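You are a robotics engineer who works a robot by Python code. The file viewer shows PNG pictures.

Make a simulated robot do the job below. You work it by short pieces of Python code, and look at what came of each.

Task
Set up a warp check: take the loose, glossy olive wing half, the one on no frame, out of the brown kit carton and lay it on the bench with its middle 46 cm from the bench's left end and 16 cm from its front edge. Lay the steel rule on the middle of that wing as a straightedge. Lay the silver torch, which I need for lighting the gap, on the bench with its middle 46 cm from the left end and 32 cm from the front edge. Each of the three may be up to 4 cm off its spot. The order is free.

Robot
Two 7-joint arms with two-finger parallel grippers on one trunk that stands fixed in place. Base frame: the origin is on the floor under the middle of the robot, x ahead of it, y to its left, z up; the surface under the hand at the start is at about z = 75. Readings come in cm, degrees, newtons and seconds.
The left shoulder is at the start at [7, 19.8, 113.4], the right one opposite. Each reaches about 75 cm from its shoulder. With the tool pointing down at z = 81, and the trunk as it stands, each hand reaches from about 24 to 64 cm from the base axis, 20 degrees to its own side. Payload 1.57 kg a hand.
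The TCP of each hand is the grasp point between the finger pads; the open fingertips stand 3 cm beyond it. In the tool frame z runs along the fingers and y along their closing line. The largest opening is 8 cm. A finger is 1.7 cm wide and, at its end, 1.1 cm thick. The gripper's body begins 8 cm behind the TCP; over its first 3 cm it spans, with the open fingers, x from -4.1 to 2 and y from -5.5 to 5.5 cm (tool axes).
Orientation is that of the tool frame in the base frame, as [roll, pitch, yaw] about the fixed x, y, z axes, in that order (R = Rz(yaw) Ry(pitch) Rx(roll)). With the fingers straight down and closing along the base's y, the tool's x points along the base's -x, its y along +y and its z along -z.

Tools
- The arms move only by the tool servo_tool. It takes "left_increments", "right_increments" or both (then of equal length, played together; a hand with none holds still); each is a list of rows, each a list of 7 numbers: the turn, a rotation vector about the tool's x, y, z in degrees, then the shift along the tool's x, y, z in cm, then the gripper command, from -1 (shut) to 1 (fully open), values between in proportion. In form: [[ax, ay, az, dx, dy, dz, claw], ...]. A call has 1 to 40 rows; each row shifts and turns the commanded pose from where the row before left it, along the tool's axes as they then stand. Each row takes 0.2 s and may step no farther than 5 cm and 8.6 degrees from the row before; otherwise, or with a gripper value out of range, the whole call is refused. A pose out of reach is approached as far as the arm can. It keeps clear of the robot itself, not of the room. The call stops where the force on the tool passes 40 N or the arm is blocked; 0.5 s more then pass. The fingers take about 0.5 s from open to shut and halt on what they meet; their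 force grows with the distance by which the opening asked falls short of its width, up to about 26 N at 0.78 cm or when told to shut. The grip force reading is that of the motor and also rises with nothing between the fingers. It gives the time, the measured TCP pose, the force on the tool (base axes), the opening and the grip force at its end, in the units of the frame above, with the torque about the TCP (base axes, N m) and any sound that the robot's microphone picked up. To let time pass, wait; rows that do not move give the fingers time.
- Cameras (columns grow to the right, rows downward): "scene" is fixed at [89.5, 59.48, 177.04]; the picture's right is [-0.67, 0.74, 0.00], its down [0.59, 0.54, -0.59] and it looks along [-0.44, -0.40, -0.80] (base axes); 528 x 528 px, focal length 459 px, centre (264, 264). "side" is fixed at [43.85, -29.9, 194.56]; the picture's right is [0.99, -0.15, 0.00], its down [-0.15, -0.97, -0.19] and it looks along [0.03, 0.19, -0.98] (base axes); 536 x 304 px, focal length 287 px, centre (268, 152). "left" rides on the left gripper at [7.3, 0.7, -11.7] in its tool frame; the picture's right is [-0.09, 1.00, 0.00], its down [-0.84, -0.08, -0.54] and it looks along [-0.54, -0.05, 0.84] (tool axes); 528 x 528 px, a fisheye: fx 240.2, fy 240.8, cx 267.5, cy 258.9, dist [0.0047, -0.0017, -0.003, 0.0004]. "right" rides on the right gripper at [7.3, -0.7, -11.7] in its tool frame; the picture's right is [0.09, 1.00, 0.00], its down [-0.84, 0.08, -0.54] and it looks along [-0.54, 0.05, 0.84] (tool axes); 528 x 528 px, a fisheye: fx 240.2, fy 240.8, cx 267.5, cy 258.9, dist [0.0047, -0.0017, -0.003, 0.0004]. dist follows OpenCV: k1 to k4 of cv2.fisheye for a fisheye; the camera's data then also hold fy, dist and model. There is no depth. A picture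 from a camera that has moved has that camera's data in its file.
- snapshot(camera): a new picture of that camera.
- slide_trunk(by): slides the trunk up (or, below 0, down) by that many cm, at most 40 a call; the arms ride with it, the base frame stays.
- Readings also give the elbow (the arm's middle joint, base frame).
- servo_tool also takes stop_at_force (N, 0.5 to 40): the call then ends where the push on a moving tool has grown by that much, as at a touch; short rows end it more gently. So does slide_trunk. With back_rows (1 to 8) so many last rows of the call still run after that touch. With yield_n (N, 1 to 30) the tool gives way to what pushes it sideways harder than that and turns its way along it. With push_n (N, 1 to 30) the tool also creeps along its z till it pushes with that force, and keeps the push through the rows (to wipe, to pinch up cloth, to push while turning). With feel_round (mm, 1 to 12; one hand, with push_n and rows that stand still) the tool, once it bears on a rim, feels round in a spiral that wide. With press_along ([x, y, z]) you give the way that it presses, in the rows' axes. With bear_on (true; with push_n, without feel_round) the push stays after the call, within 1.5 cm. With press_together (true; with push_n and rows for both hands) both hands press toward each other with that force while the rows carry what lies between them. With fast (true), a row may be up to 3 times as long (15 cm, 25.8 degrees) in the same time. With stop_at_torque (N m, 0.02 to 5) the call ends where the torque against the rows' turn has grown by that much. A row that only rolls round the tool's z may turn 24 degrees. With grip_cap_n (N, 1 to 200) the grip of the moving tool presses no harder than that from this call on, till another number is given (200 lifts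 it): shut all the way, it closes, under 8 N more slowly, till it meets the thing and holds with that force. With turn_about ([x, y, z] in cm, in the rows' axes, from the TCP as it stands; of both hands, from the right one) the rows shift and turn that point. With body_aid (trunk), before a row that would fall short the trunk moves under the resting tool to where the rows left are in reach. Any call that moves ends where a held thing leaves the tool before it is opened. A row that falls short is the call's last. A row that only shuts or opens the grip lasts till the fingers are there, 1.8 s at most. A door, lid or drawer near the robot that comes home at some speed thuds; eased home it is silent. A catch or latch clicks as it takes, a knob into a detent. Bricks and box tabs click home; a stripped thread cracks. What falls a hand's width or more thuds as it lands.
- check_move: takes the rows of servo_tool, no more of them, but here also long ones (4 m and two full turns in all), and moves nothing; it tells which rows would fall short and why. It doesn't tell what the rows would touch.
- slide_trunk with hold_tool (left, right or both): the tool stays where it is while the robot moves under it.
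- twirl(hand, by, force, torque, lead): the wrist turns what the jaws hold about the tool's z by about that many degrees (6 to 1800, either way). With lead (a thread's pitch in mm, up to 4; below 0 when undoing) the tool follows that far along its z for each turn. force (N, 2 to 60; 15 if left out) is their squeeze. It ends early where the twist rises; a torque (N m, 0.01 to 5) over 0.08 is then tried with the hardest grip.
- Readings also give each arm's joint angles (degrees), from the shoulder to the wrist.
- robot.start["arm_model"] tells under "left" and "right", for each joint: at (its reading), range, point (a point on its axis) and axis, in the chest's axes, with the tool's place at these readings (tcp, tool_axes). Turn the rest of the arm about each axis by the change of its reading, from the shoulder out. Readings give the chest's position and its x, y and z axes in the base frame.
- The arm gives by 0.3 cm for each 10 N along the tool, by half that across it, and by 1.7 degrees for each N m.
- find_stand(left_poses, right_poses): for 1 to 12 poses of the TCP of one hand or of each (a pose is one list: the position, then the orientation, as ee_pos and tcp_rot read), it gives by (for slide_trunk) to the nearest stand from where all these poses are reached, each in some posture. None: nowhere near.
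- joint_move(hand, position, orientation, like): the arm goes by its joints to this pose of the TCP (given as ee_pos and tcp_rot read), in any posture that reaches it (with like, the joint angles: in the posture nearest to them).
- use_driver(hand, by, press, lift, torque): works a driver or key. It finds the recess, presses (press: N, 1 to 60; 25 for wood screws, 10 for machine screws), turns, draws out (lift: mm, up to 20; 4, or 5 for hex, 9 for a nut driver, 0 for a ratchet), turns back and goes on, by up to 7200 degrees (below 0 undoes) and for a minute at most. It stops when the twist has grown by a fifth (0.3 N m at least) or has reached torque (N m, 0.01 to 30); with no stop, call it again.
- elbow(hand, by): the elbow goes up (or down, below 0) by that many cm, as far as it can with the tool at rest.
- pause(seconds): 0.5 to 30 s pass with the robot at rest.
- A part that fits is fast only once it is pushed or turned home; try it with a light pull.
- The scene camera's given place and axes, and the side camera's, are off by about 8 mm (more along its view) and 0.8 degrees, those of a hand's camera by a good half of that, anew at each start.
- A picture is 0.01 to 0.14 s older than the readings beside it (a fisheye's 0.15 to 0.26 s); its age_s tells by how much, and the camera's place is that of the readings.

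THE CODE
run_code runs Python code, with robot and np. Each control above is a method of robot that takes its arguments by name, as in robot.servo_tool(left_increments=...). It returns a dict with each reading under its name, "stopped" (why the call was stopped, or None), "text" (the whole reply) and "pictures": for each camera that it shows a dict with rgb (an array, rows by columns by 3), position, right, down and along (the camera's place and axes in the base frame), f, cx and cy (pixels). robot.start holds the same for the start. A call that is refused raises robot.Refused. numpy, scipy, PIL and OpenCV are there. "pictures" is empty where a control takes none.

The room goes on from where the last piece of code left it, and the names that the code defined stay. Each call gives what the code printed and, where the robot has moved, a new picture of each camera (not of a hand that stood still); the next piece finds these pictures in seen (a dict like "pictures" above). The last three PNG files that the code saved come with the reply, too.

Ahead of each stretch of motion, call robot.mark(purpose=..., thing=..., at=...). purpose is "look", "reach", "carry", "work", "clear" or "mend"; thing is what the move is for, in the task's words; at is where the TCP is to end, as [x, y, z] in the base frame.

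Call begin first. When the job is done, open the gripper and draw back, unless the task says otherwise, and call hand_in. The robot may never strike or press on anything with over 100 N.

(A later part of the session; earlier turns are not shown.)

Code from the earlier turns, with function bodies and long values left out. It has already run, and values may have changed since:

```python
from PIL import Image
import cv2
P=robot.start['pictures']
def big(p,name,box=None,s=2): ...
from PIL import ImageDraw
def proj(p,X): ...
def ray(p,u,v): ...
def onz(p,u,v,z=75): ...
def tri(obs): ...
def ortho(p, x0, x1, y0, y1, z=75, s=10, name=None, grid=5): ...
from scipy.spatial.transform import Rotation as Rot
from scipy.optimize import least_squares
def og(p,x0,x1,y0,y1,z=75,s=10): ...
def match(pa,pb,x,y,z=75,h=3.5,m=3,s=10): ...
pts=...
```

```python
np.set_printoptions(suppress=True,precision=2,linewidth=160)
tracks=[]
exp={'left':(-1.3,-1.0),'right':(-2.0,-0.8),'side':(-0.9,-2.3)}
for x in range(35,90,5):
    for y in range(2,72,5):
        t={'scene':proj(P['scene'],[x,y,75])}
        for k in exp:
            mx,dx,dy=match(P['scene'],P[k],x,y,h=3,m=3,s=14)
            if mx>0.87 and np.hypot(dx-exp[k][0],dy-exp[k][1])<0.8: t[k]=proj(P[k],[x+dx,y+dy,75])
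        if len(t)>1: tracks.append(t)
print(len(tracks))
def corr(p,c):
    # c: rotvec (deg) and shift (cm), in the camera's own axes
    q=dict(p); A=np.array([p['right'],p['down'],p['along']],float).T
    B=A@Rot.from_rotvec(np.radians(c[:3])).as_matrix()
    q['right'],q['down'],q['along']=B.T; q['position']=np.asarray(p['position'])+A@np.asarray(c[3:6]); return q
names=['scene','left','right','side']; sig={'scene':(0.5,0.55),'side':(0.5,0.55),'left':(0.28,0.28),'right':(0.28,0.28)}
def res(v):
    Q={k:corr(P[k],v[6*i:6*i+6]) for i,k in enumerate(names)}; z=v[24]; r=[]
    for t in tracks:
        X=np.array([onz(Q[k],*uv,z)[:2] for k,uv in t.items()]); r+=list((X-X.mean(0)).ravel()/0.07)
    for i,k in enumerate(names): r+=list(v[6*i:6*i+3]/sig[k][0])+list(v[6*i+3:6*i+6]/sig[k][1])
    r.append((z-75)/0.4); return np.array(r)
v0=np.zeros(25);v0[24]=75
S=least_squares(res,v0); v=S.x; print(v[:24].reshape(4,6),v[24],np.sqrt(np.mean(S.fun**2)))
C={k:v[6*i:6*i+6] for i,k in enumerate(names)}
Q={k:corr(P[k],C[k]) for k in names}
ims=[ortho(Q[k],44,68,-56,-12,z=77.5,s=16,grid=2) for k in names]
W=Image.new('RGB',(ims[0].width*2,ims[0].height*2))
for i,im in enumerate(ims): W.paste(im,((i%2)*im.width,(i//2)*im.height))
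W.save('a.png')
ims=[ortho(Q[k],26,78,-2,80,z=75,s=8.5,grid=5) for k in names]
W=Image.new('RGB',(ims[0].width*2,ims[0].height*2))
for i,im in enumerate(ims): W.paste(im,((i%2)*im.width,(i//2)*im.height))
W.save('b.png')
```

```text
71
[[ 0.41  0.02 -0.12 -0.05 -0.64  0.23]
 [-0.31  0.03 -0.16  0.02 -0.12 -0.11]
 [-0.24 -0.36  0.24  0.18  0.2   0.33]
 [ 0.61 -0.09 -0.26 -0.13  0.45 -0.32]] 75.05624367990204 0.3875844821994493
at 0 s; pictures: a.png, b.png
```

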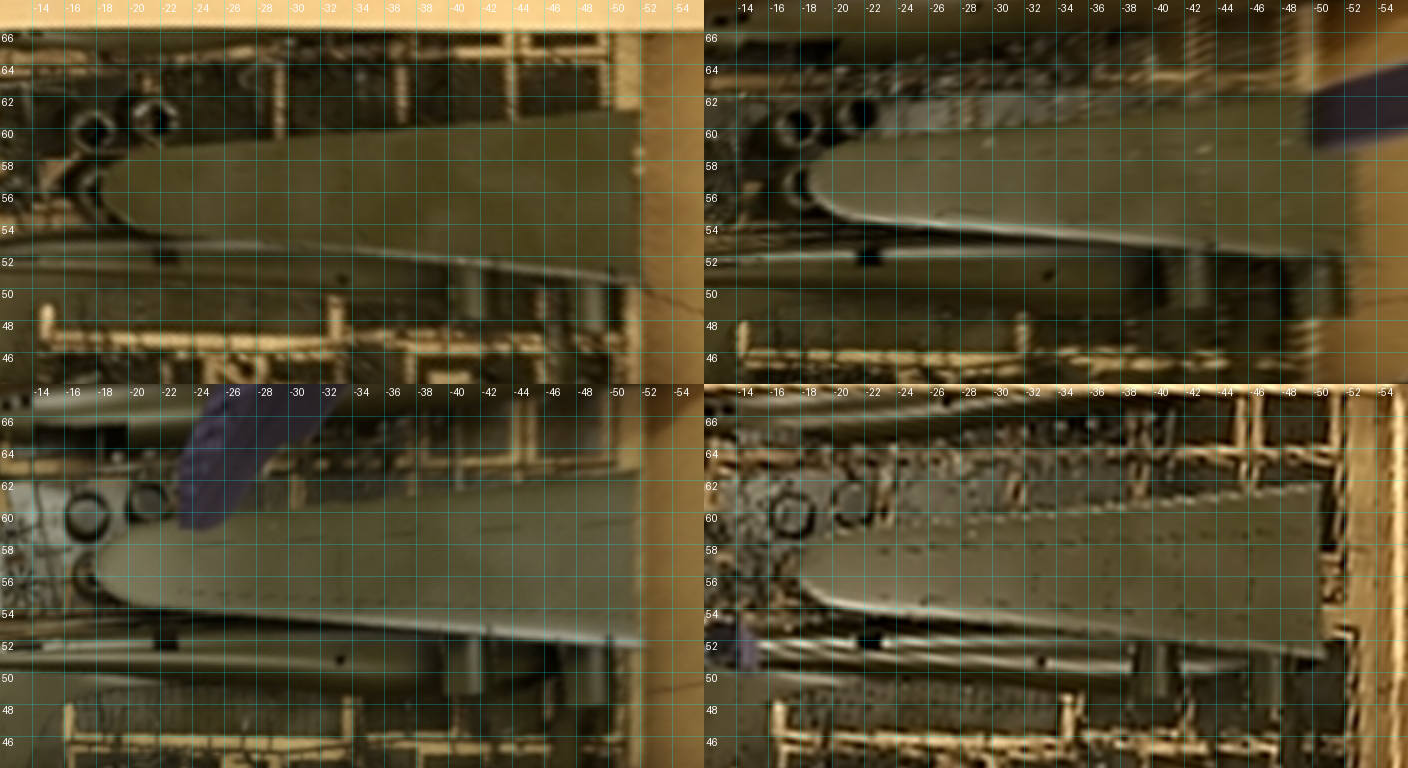

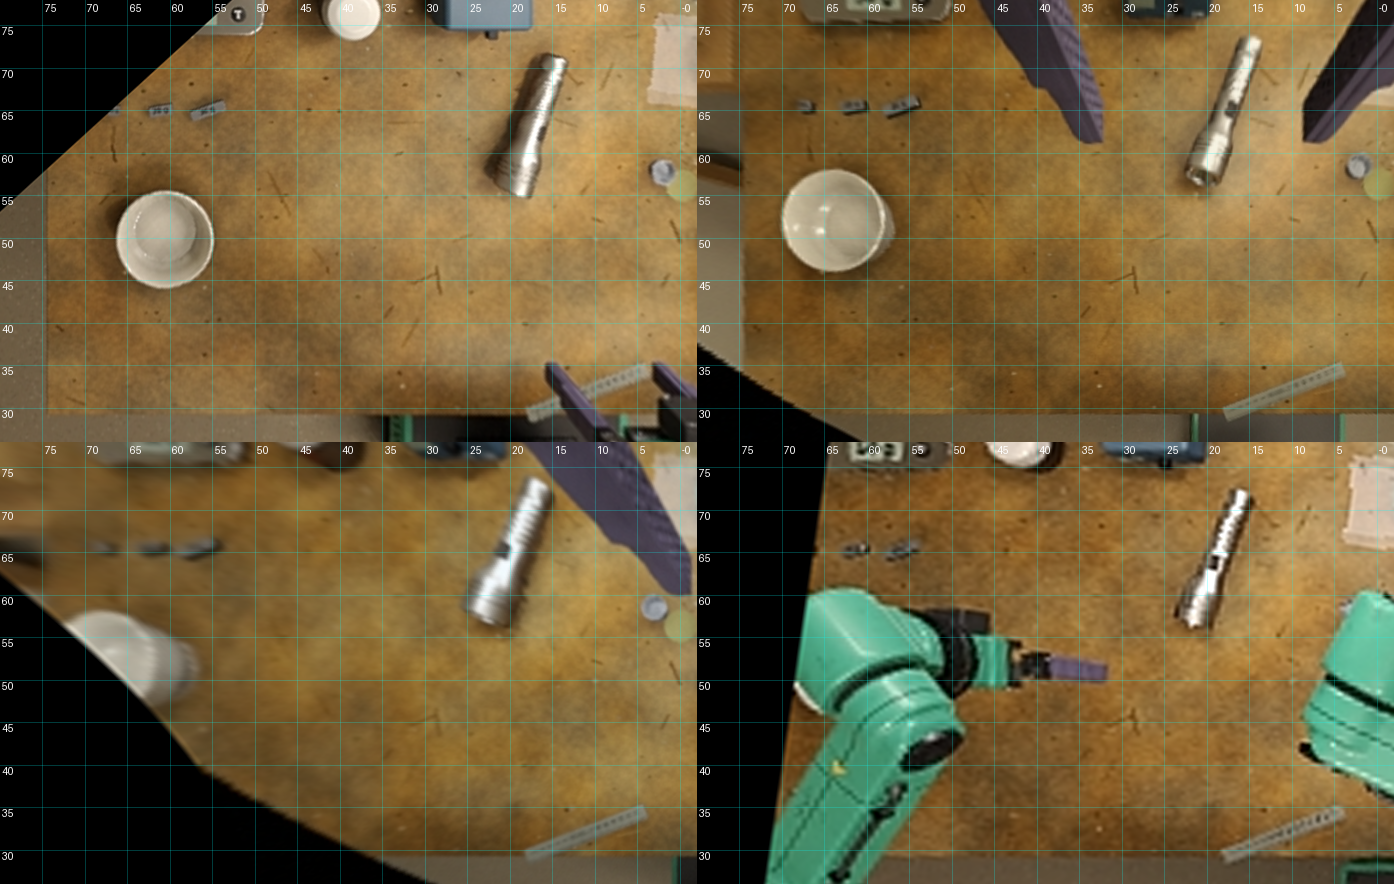

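```python
def quad(Q,box,z,s,name,grid=2,keys=None,gain=1.0):
    keys=keys or names
    ims=[ortho(dict(Q[k],rgb=np.clip(np.asarray(Q[k]['rgb'])*gain,0,255)),*box,z=z,s=s,grid=grid) for k in keys]
    W=Image.new('RGB',(ims[0].width*2,ims[0].height*((len(ims)+1)//2)))
    for i,im in enumerate(ims): W.paste(im,((i%2)*im.width,(i//2)*im.height))
    W.save(name)
quad(Q,(44,68,-56,-12),78.7,16,'a.png',gain=1.7)
quad(Q,(53,75,8,30),76.6,26,'b.png')
quad(Q,(26,38,0,22),75.1,30,'c.png')
AM=robot.start['arm_model']
for h in AM:
    p=np.array(AM[h]['point']); print(h,np.linalg.norm(p[3]-p[1]),np.linalg.norm(p[5]-p[3]))
```

```text
left 25.133770111147275 29.772596460503745
right 25.142167766523233 29.762315098123665
at 0 s; pictures: a.png, b.png, c.png
```

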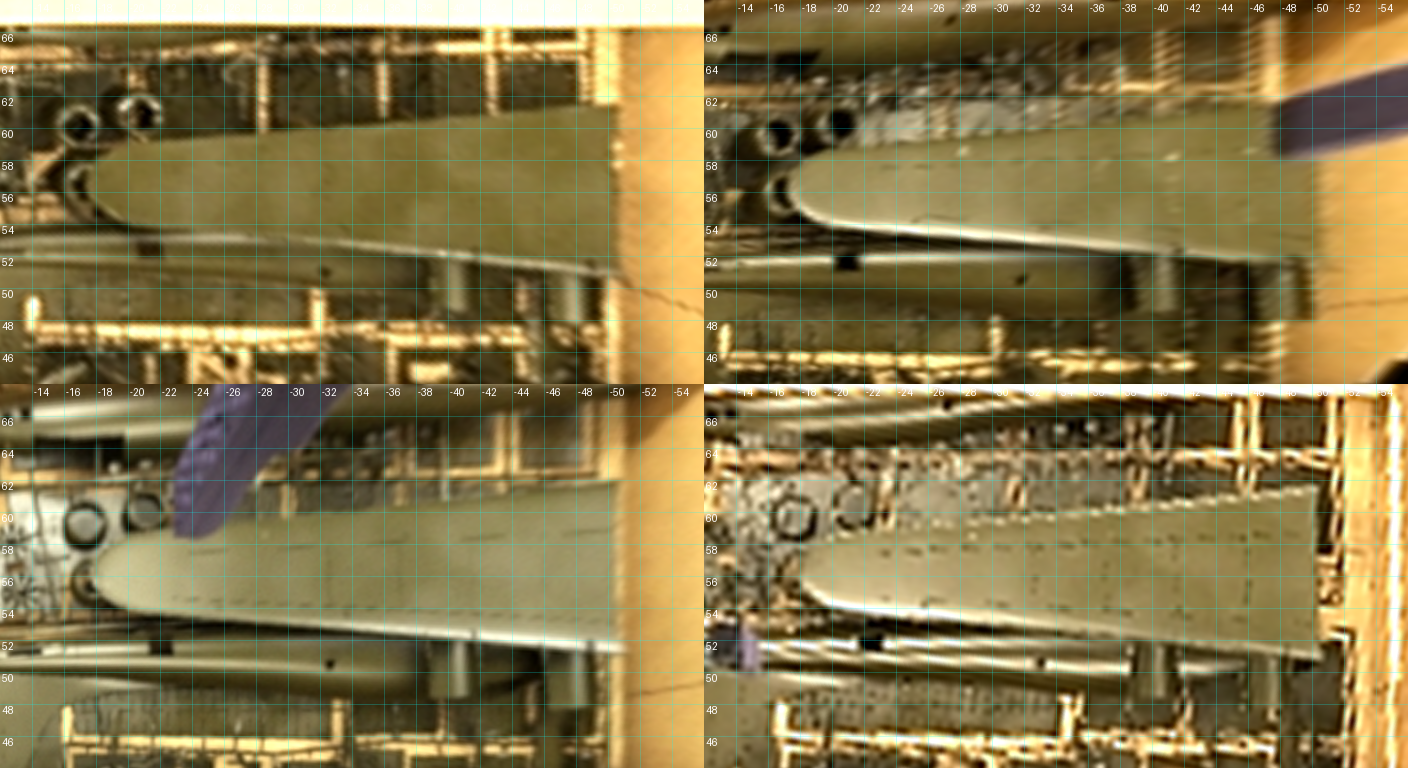

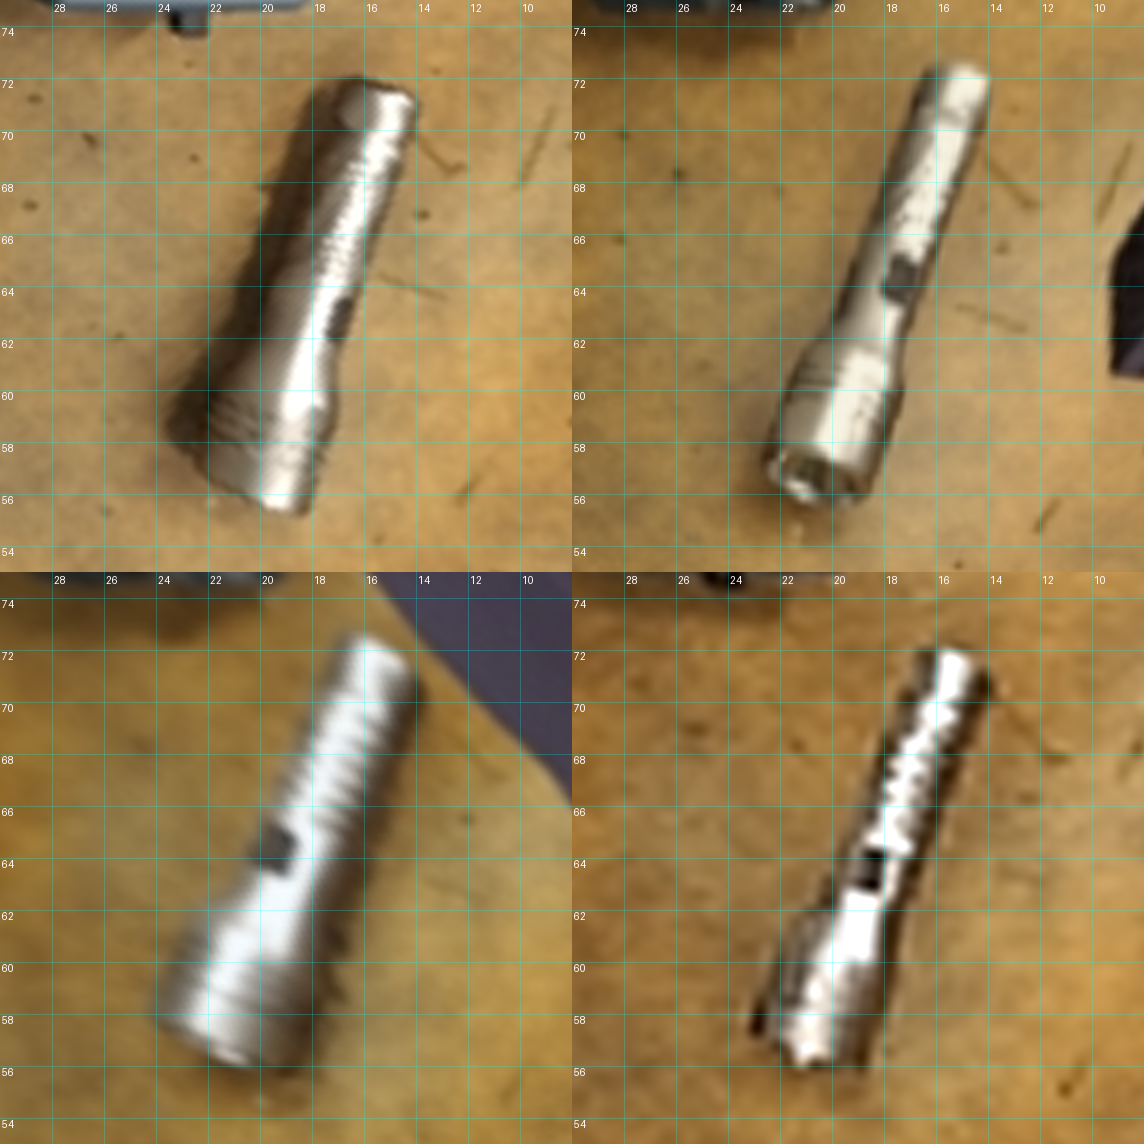

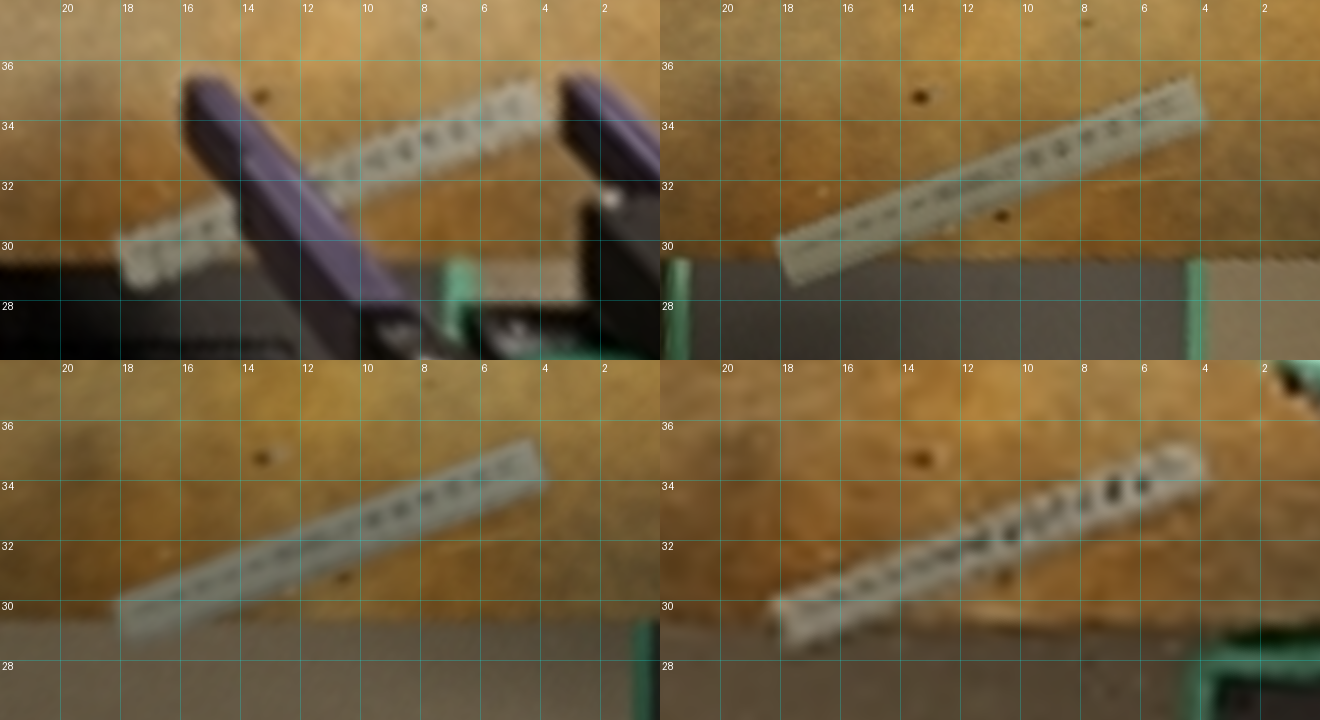

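```python
R0=np.diag([-1.,1,-1])
def ori(yaw,tilt=0,side=0):
    # tilt>0: fingers lean forward (away from the camera side)
    return Rot.from_euler('z',yaw,degrees=True).as_matrix()@Rot.from_euler('y',-tilt,degrees=True).as_matrix()@Rot.from_euler('x',side,degrees=True).as_matrix()@R0
def rpy(R): return list(Rot.from_matrix(R).as_euler('xyz',degrees=True))
def tcp_from_tip(tip,R): return np.asarray(tip,float)-3*R[:,2]
def pose6(tip,R): return [float(a) for a in list(tcp_from_tip(tip,R))+rpy(R)]
for t in (0,5,10,15,20,25):
    r=robot.find_stand(right_poses=[pose6([56.5,-28.5,78],ori(-90,t)),pose6([45,22,75.2],ori(90,t)),pose6([45,22,82],ori(90,t))])
    print('wing',t,r.get('by'),r['text'][:300])
for t in (10,15,20,25,30):
    r=robot.find_stand(left_poses=[pose6([65,17.7,75.8],ori(-19,t)),pose6([62.3,28.5,75.8],ori(0,t))])
    print('torch',t,r.get('by'),r['text'][:300])
r=robot.find_stand(left_poses=[pose6([32,11,75],ori(-69,0)),pose6([45.3,28,76],ori(-90,0))]);print(r)
```

```text
wing 0 None by: None
wing 5 None by: None
wing 10 None by: None
wing 15 None by: None
wing 20 -10.0 by: -10.0
wing 25 -10.0 by: -10.0
torch 10 None by: None
torch 15 None by: None
torch 20 -10.0 by: -10.0
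torch 25 -10.0 by: -10.0
torch 30 -20.0 by: -20.0
{'stopped': None, 'text': 'by: 0.0', 'by': 0.0, 'pictures': {}}
at 0 s; pictures: scene, side
```

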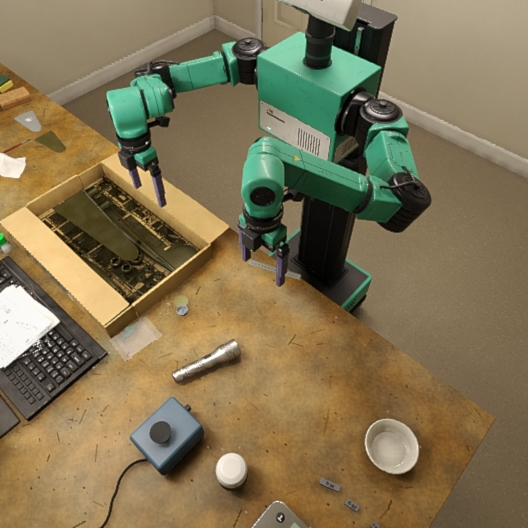

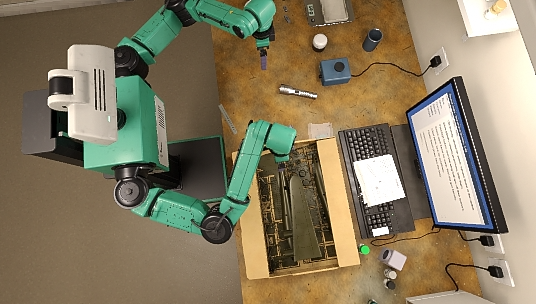

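```python
for t in (0,10,15,18,20,25):
    out=[]
    for ps in (pose6([56.5,-28.5,78],ori(-90,t)),pose6([56.5,-28.5,90],ori(-90,t)),pose6([45,22,75.2],ori(90,t)),pose6([45,22,80],ori(90,t)),pose6([44.5,20,75.2],ori(90,t)),pose6([43.5,22,75.2],ori(75,t))):
        out.append(robot.find_stand(right_poses=[ps])['by'])
    print(t,out)
def getpose(r,h): return np.array(r[h+'_ee_pos'],float),Rot.from_euler('xyz',r[h+'_tcp_rot'],degrees=True).as_matrix()
def row(p0,Ra,p1,Rb,g):
    return [float(a) for a in list(np.degrees(Rot.from_matrix(Ra.T@Rb).as_rotvec()))+list(Ra.T@(np.asarray(p1)-p0))+[g]]
def chain(start,wps,g=1):
    p,R=start; rows=[]
    for tip,Rn in wps:
        pn=tcp_from_tip(tip,Rn); rows.append(row(p,R,pn,Rn,g)); p,R=pn,Rn
    return rows
dz=np.array([0,0,10.])
for t in (15,18,20,22):
    w=[([56.5,-28.5,88],ori(-90,t)),([56.5,-28.5,78],ori(-90,t)),([56,-28,89],ori(-90,t)),([52,-5,89],ori(0,t)),([45,19,84],ori(85,t)),([45,22,79],ori(90,t)),([45,22,75.2],ori(90,t))]
    r=robot.check_move(right_increments=chain(getpose(robot.start,'right'),[(np.array(a)+dz,b) for a,b in w]))
    print(t,r['text'])
```

```text
0 [-10.0, 0.0, None, None, None, None]
10 [-10.0, 0.0, None, None, None, -10.0]
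15 [-10.0, 0.0, None, None, -10.0, -10.0]
18 [-10.0, 0.0, None, None, -10.0, -10.0]
20 [-10.0, 0.0, -10.0, -10.0, -10.0, -10.0]
25 [-10.0, 0.0, -10.0, -10.0, -10.0, -10.0]
15 right hand would fall short: row 6, 7 (row 6: the arm would meet the other arm; short by 3.4 cm and 2.0 degrees; no clear posture reaches the last pose from here; it does with the tool turned by [0.0, -14.0, -4.0] degrees about the base axes; with body_aid the robot looks for a place from which the rows are in reach)
18 right hand would fall short: row 6, 7 (row 6: the arm would meet the other arm; short by 1.0 cm and 1.0 degrees; the last pose is in reach with the trunk moved by 5.0 cm; with body_aid the robot looks for a place from which the rows are in reach)
20 every row is in reach
22 every row is in reach
at 0 s; pictures: scene, side
```

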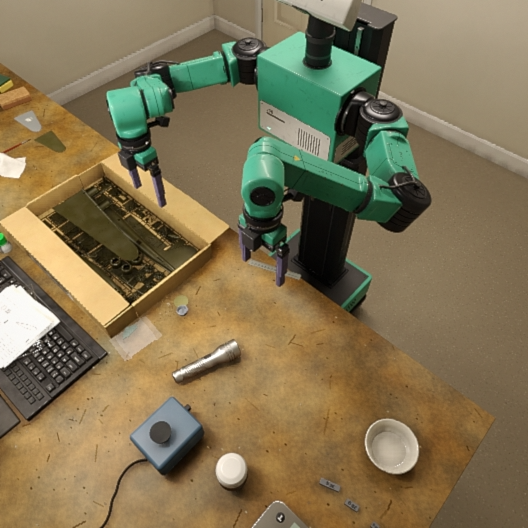

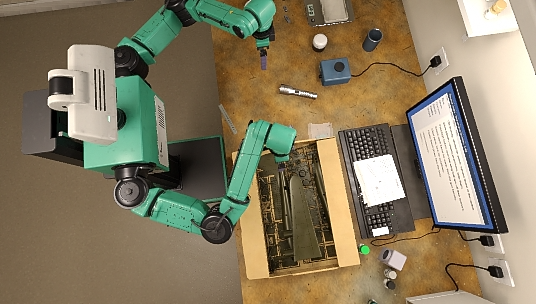

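```python
from scipy.interpolate import PchipInterpolator
last=robot.start
def params(R):
    e=Rot.from_matrix(R@R0.T).as_euler('ZYX',degrees=True); return np.array([e[0],-e[1],e[2]])
def tip_of(r,h):
    p,R=getpose(r,h); return p+3*R[:,2]
def g_of(w): return float(np.clip(w/4-1,-1,1))
def path(h,wps,g0,g1=None,n=None,v=3.5,w=7.0,start=None,ease=True,gspan=(0,1)):
    # wps: [tipx,tipy,tipz,yaw,tilt,side]
    p,R=start or getpose(last,h); g1=g0 if g1 is None else g1
    K=np.array([list(p+3*R[:,2])+list(params(R))]+[list(a)+[0]*(6-len(a)) for a in wps],float)
    d=np.diff(K,axis=0); L=np.maximum(np.linalg.norm(d[:,:3],axis=1)/v,np.linalg.norm(d[:,3:],axis=1)/w)+1e-6
    s=np.r_[0,np.cumsum(L)]; f=PchipInterpolator(s,K)
    n=n or max(2,int(np.ceil(s[-1]*1.2)))
    while True:
        sp=np.ones(n)
        if ease and n>=4:
            m=min(3,n//2)
            for i in range(m): sp[i]=sp[-1-i]=(i+1)/(m+1)
        u=np.cumsum(sp)/sp.sum(); rows=[]; pp,RR=p,R
        for a in u:
            k=f(min(a,1)*s[-1]); Rn=ori(*k[3:]); pn=tcp_from_tip(k[:3],Rn)
            b=np.clip((a-gspan[0])/(gspan[1]-gspan[0]),0,1)
            rows.append(row(pp,RR,pn,Rn,g0+(g1-g0)*b)); pp,RR=pn,Rn
        A=np.array(rows)
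        if np.linalg.norm(A[:,:3],axis=1).max()<8.5 and np.linalg.norm(A[:,3:6],axis=1).max()<4.9: return rows
        n+=1
def show(r,h):
    print('t',r['t'],'stopped',r['stopped'],'tip',tip_of(r,h),'ori',params(getpose(r,h)[1]),'F',r[h+'_contact_force'],'T',r[h+'_torque'],'w',r[h+'_gripper_width'],'gf',r[h+'_finger_force'],'q',r[h+'_joint angles'],'elbow',r[h+'_elbow'],'chest',r['chest position'])
    for l in r['text'].split('\n'):
        if not l.startswith(('left_','right_','t:','chest','trunk travel')): print('  >',l)
def go(h,rows,**kw):
    global last
    last=robot.servo_tool(**{h+'_increments':rows},**kw); show(last,h); return last
for t in (18,20,22,25):
    w=[([62.5,18.5,83],ori(-19,t)),([65.2,17.6,75.7],ori(-19,t)),([63.5,22,80],ori(-10,t)),([62.8,28.5,75.7],ori(0,t)),([59,29,85],ori(0,t)),([45,45,92],ori(-20,5)),([36,48,92],ori(-30,0))]
    r=robot.check_move(left_increments=chain(getpose(robot.start,'left'),[(np.array(a)+dz,b) for a,b in w]))
    print(t,r['text'])
```

```text
18 every row is in reach
20 every row is in reach
22 every row is in reach
25 every row is in reach
at 0 s; pictures: scene, side
```

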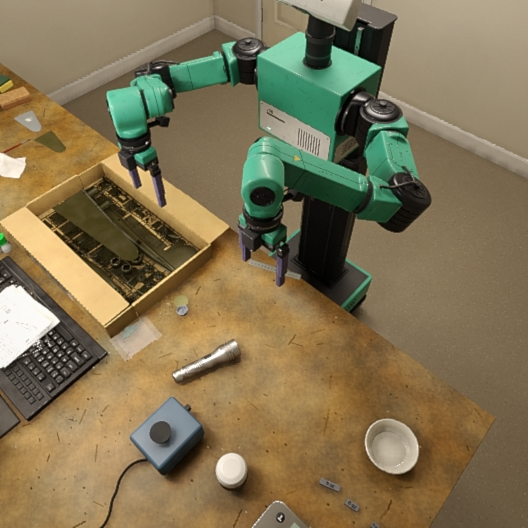

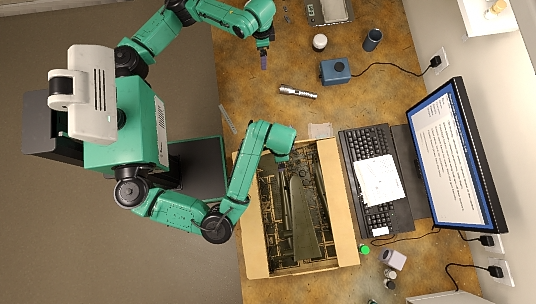

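```python
Rt=ori(-18.7,22); tipT=np.array([65.1,17.65,75.7])
robot.mark(purpose='reach',thing='silver torch',at=[float(a) for a in tcp_from_tip(tipT,Rt)])
last=robot.slide_trunk(by=-10); show(last,'left'); show(last,'right')
H1={k:robot.snapshot(camera=k)['pictures'][k] for k in ('left','right')}
pre=tipT-6.5*Rt[:,2]
rows=path('left',[list(pre)+[-18.7,22]],1,g_of(6))
print(len(rows),robot.check_move(left_increments=rows)['text'])
go('left',rows)
pl=robot.snapshot(camera='left')['pictures']['left']
ortho(corr(pl,C['left']),53,75,8,30,z=76.7,s=30,grid=2,name='a.png')
```

```text
t 1.5 stopped None tip [48.97 22.77 92.51] ori [ 0.1 -0.1 -0. ] F [-0.5, 0.2, 0.4] T [0.0, 0.02, -0.01] w 7.99 gf 0.1 q [89.3, 48.3, -63.9, 97.3, 93.0, -115.4, 49.5] elbow [25.62, 36.9, 104.3] chest [0.29, 0.09, 103.41]
t 1.5 stopped None tip [ 49.55 -12.66  90.18] ori [-0.  -0.1 -0. ] F [0.0, 0.7, -0.2] T [-0.02, 0.01, -0.03] w 7.98 gf 0.1 q [83.4, 33.0, -61.3, 96.6, 86.8, -115.5, 61.4] elbow [29.43, -31.29, 102.22] chest [0.29, 0.09, 103.41]
7 every row is in reach
t 3.8 stopped None tip [62.59 18.43 81.9 ] ori [-19.   21.9   0.1] F [-1.0, 0.6, -0.3] T [0.03, 0.02, 0.03] w 6.07 gf 0.2 q [80.2, 41.1, -76.0, 85.3, 72.7, -76.7, 24.5] elbow [27.17, 34.39, 100.78] chest [0.35, 0.0, 103.3]
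  > left joints allow a turn about the tool's z of: [190.0, -150.0]
at 4 s; pictures: scene, right, left, side, a.png
```

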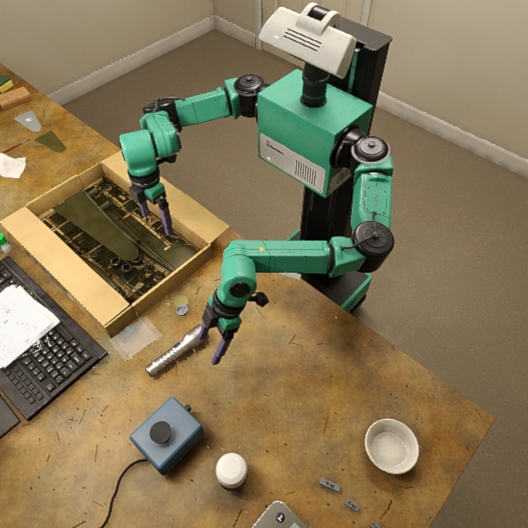

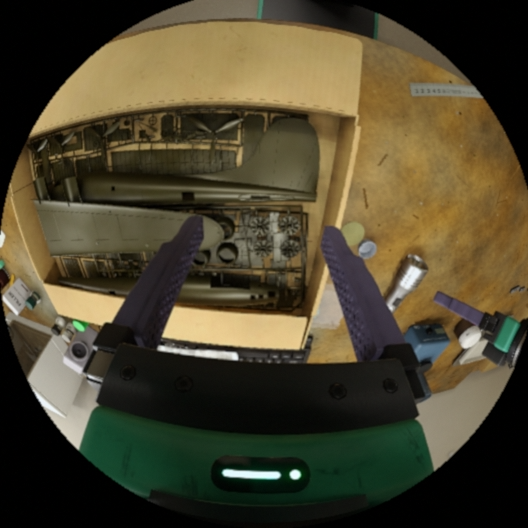

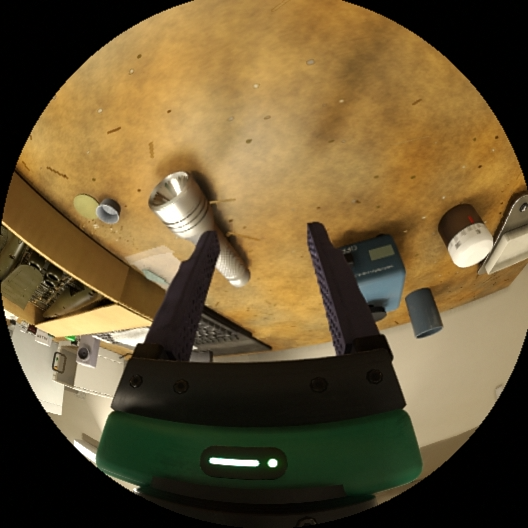

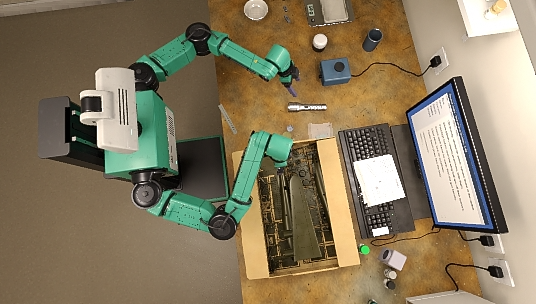

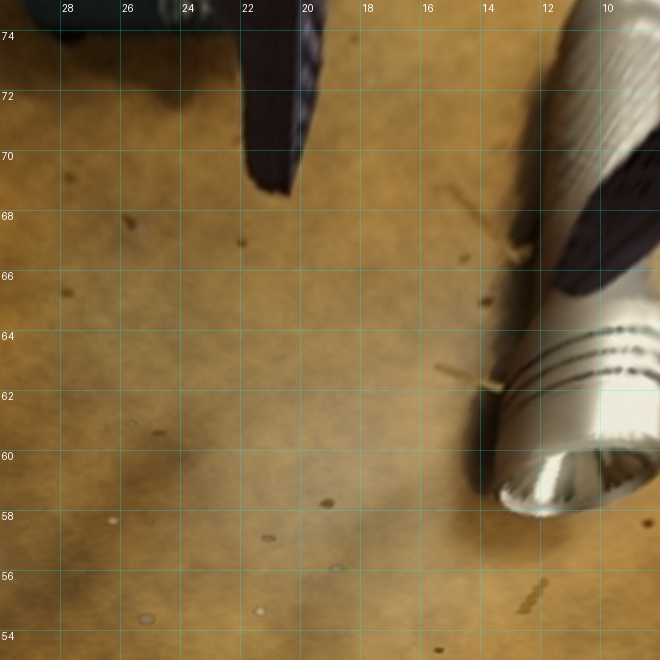

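```python
def snap(keys=names):
    out={}
    for k in keys:
        r=robot.snapshot(camera=k); out[k]=corr(r['pictures'][k],C[k])
    return out
r=robot.snapshot(camera='side'); print(r['text'][:200])
S2=snap()
quad({'a':Q['left'],'b':corr(H1['left'],C['left']),'c':corr(pl,C['left']),'d':S2['left']},(53,79,0,26),76.7,22,'a.png',keys=list('abcd'))
quad(S2,(53,79,0,26),76.7,22,'b.png')
```

```text
taken
at 4 s; pictures: a.png, b.png
```

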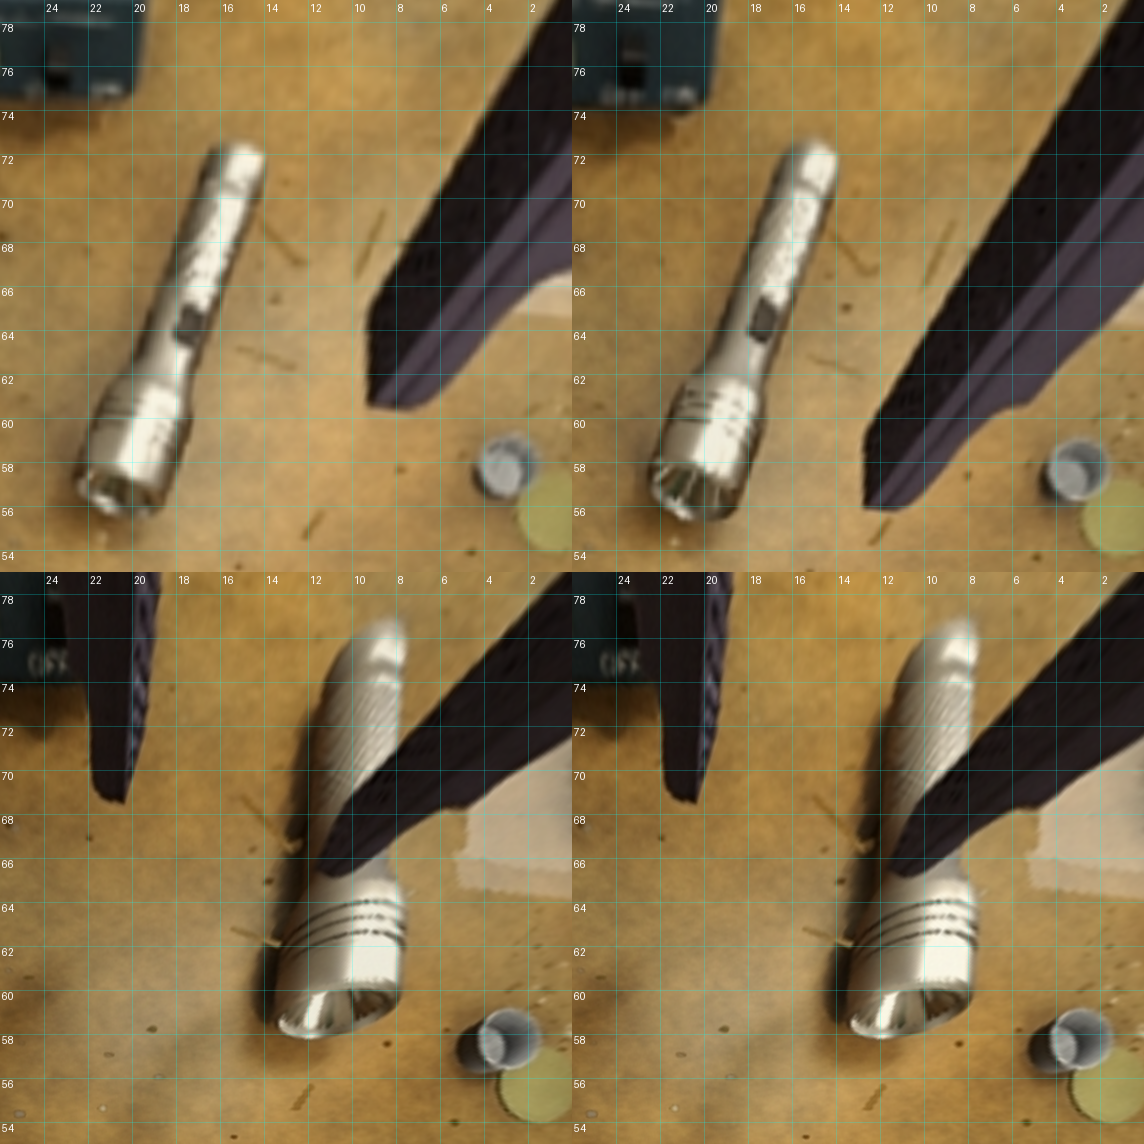

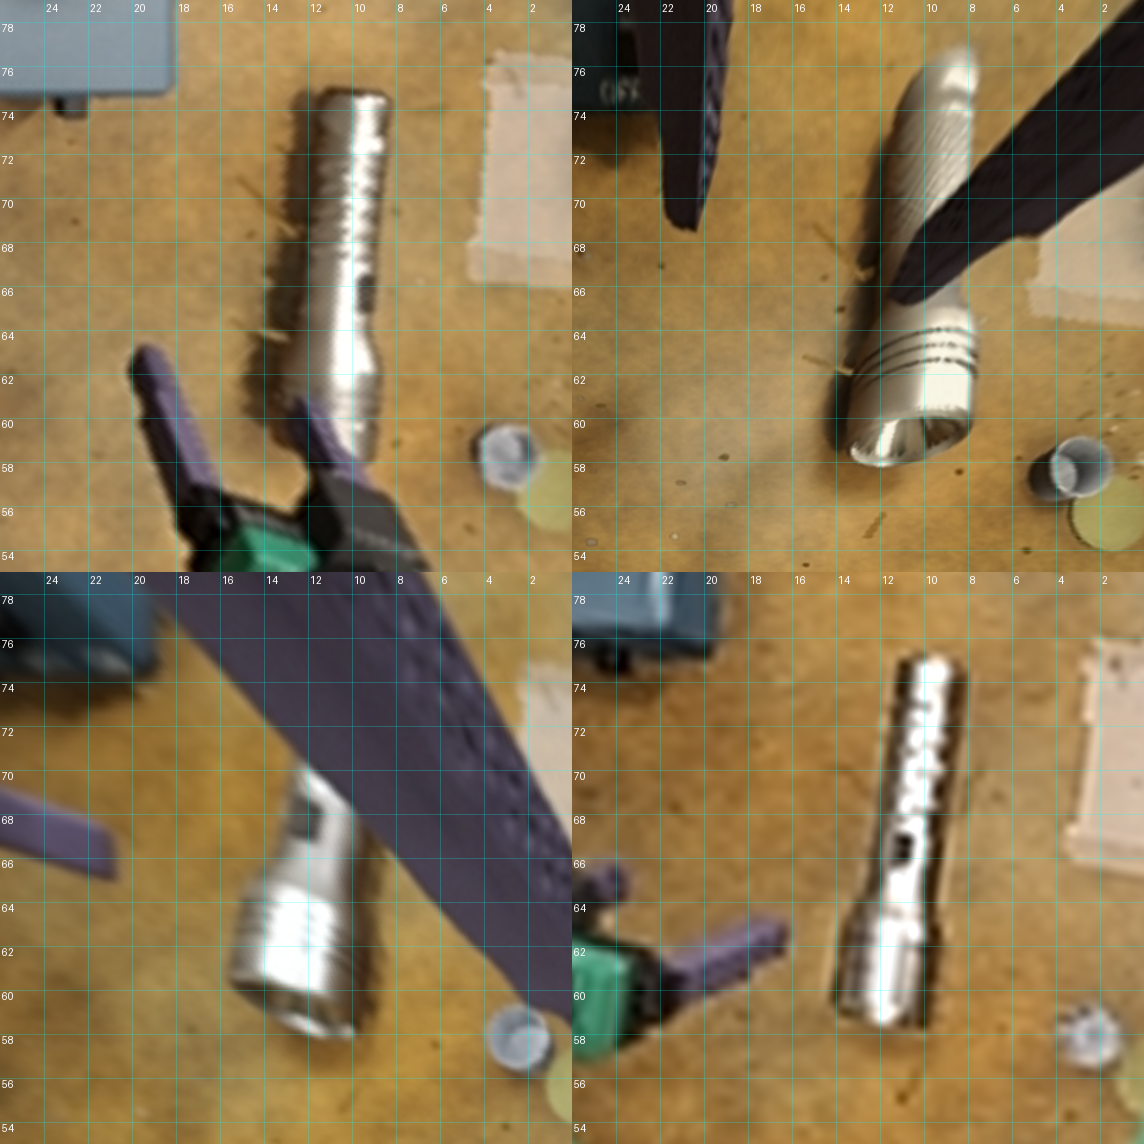

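```python
Rt=ori(-5.8,26); tipT=np.array([68.0,10.6,75.75])
robot.mark(purpose='reach',thing='silver torch',at=[float(a) for a in tcp_from_tip(tipT,Rt)])
pre=tipT-5.3*Rt[:,2]
rows=path('left',[list(pre)+[-5.8,26]],g_of(6))
rows2=path('left',[list(tipT)+[-5.8,26]],g_of(6),start=(tcp_from_tip(pre,Rt),Rt),v=2)
t=robot.check_move(left_increments=rows+rows2)['text']; print(pre,len(rows),t)
if 'every row' in t:
    go('left',rows)
    S2=snap(); quad(S2,(53,79,0,26),76.7,22,'b.png')
```

```text
[65.69 10.83 80.51] 3 every row is in reach
t 5.0 stopped None tip [65.77 10.78 80.56] ori [-5.6 25.9 -0. ] F [-0.7, -0.3, 0.7] T [-0.02, -0.01, 0.0] w 6.07 gf 0.1 q [80.5, 26.0, -81.5, 76.8, 62.0, -73.6, 46.6] elbow [30.31, 28.22, 99.82] chest [0.35, 0.01, 103.29]
  > left joints allow a turn about the tool's z of: [220.0, -160.0]
at 5 s; pictures: scene, left, side, b.png
```

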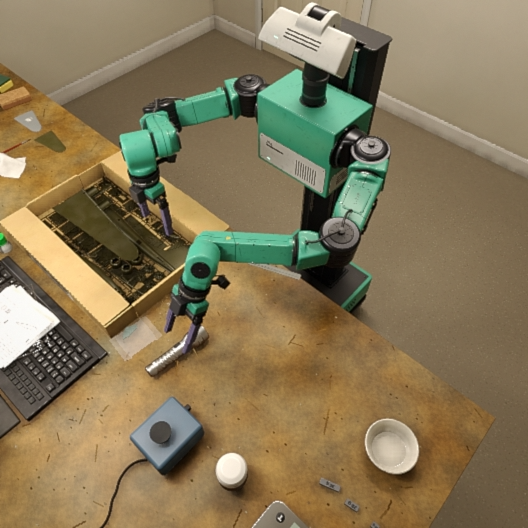

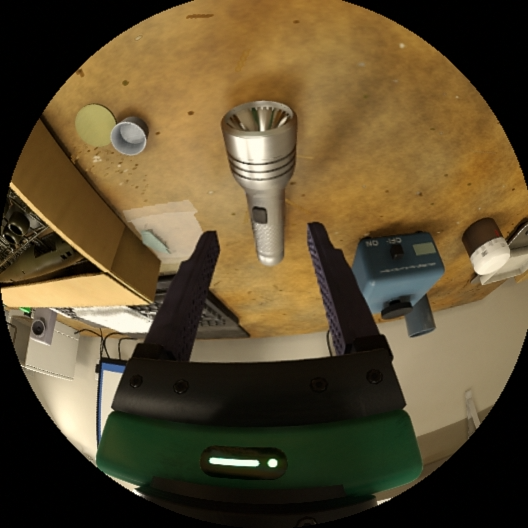

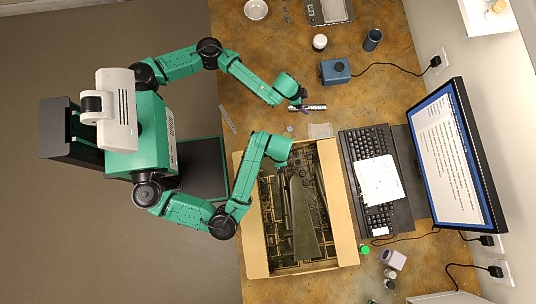

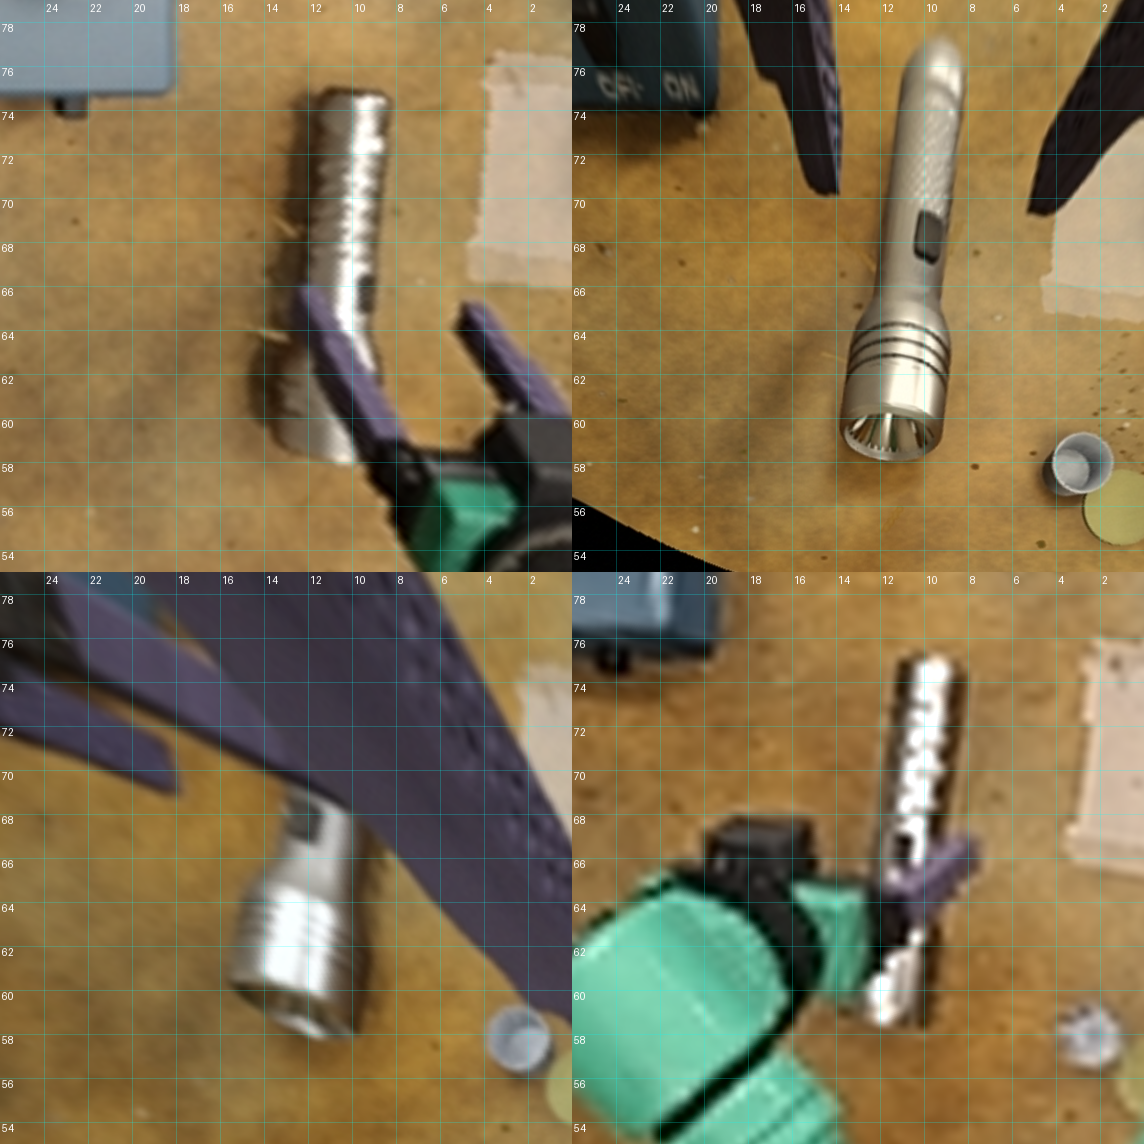

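```python
tipT=np.array([68.1,10.55,75.8])
rows=path('left',[list(tipT)+[-5.8,26]],g_of(6),g_of(4.5),v=2)
rows+= [[0,0,0,0,0,0,-1]]
go('left',rows)
```

```text
t 6.9 stopped None tip [68.16 10.55 75.74] ori [-5.5 26.2 -0.5] F [-0.4, 0.0, 0.6] T [0.02, 0.07, 0.04] w 2.99 gf 26.1 q [76.9, 19.1, -83.0, 63.1, 60.7, -66.1, 42.1] elbow [30.86, 25.49, 98.17] chest [0.37, -0.03, 103.29]
  > left joints allow a turn about the tool's z of: [220.0, -160.0]
at 7 s; pictures: scene, left, side
```

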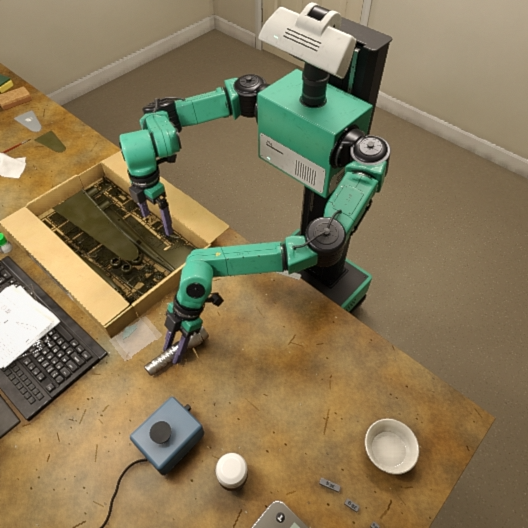

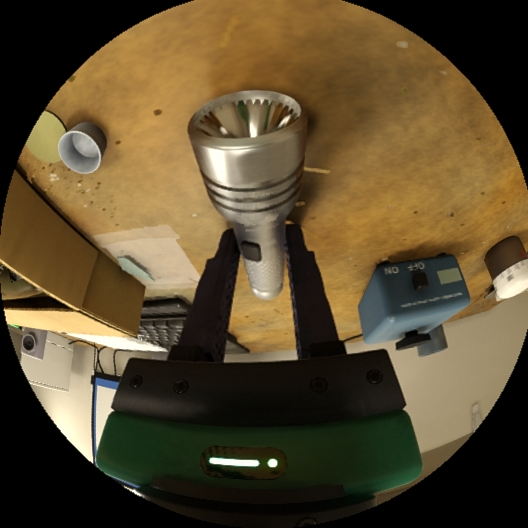

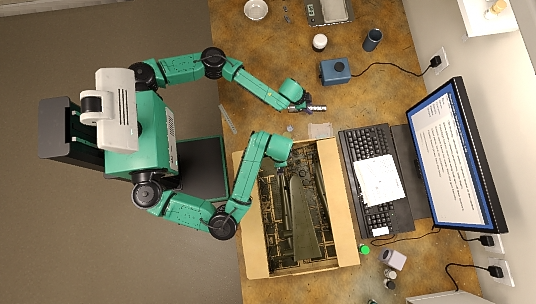

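```python
robot.mark(purpose='carry',thing='silver torch',at=[float(a) for a in tcp_from_tip([62.95,28.6,75.75],ori(0,26))])
rows=path('left',[[66.6,11.3,78.6,-5.5,26],[63.6,19,80,-3,26],[62.95,27.5,78.6,0,26],[62.95,28.6,76.6,0,26]],-1,v=2.8)
go('left',rows)
```

```text
t 10.0 stopped None tip [62.99 28.74 76.71] ori [-0.3 26.   0.4] F [-0.6, 1.0, -1.7] T [0.05, -0.02, 0.0] w 2.99 gf 25.9 q [72.1, 51.8, -77.4, 87.1, 63.3, -66.7, 37.6] elbow [23.64, 37.71, 98.48] chest [0.31, -0.01, 103.36]
  > left joints allow a turn about the tool's z of: [210.0, -140.0]
at 10 s; pictures: scene, left, side
```

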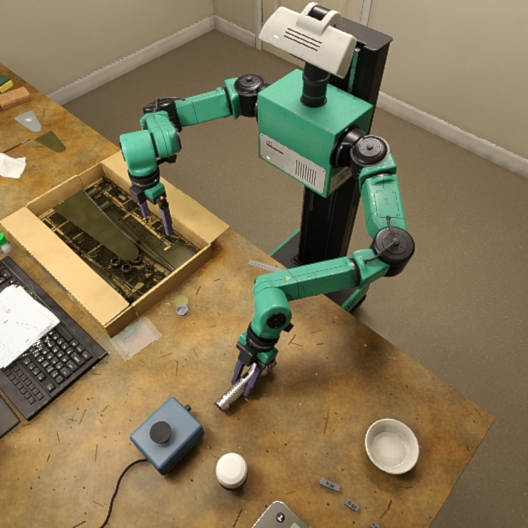

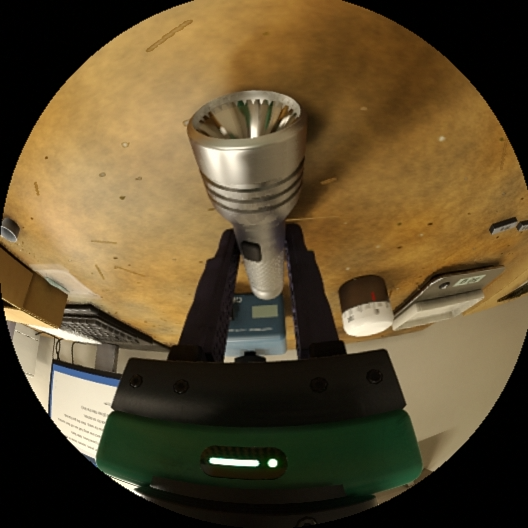

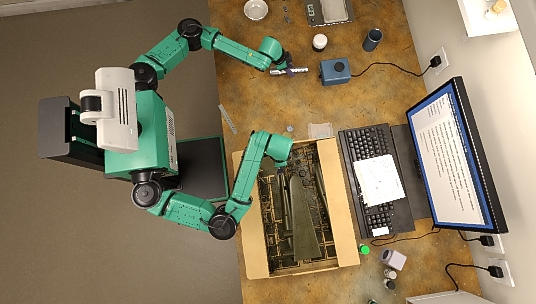

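```python
def straight(h,d,n,g):
    p,R=getpose(last,h); s=R.T@np.asarray(d,float)/n
    return [[0,0,0,float(s[0]),float(s[1]),float(s[2]),g] for i in range(n)]
go('left',straight('left',[0,0,-1.15],6,-1),stop_at_force=2.5)
```

```text
t 11.4 stopped None tip [63.02 28.57 75.78] ori [-0.2 26.   0.4] F [0.6, 0.1, -0.5] T [-0.02, -0.05, 0.01] w 2.99 gf 26.2 q [72.7, 51.8, -80.1, 86.6, 63.5, -64.6, 38.3] elbow [23.88, 37.84, 98.71] chest [0.28, -0.02, 103.38]
  > left joints allow a turn about the tool's z of: [210.0, -140.0]
at 11 s; pictures: scene, left, side
```

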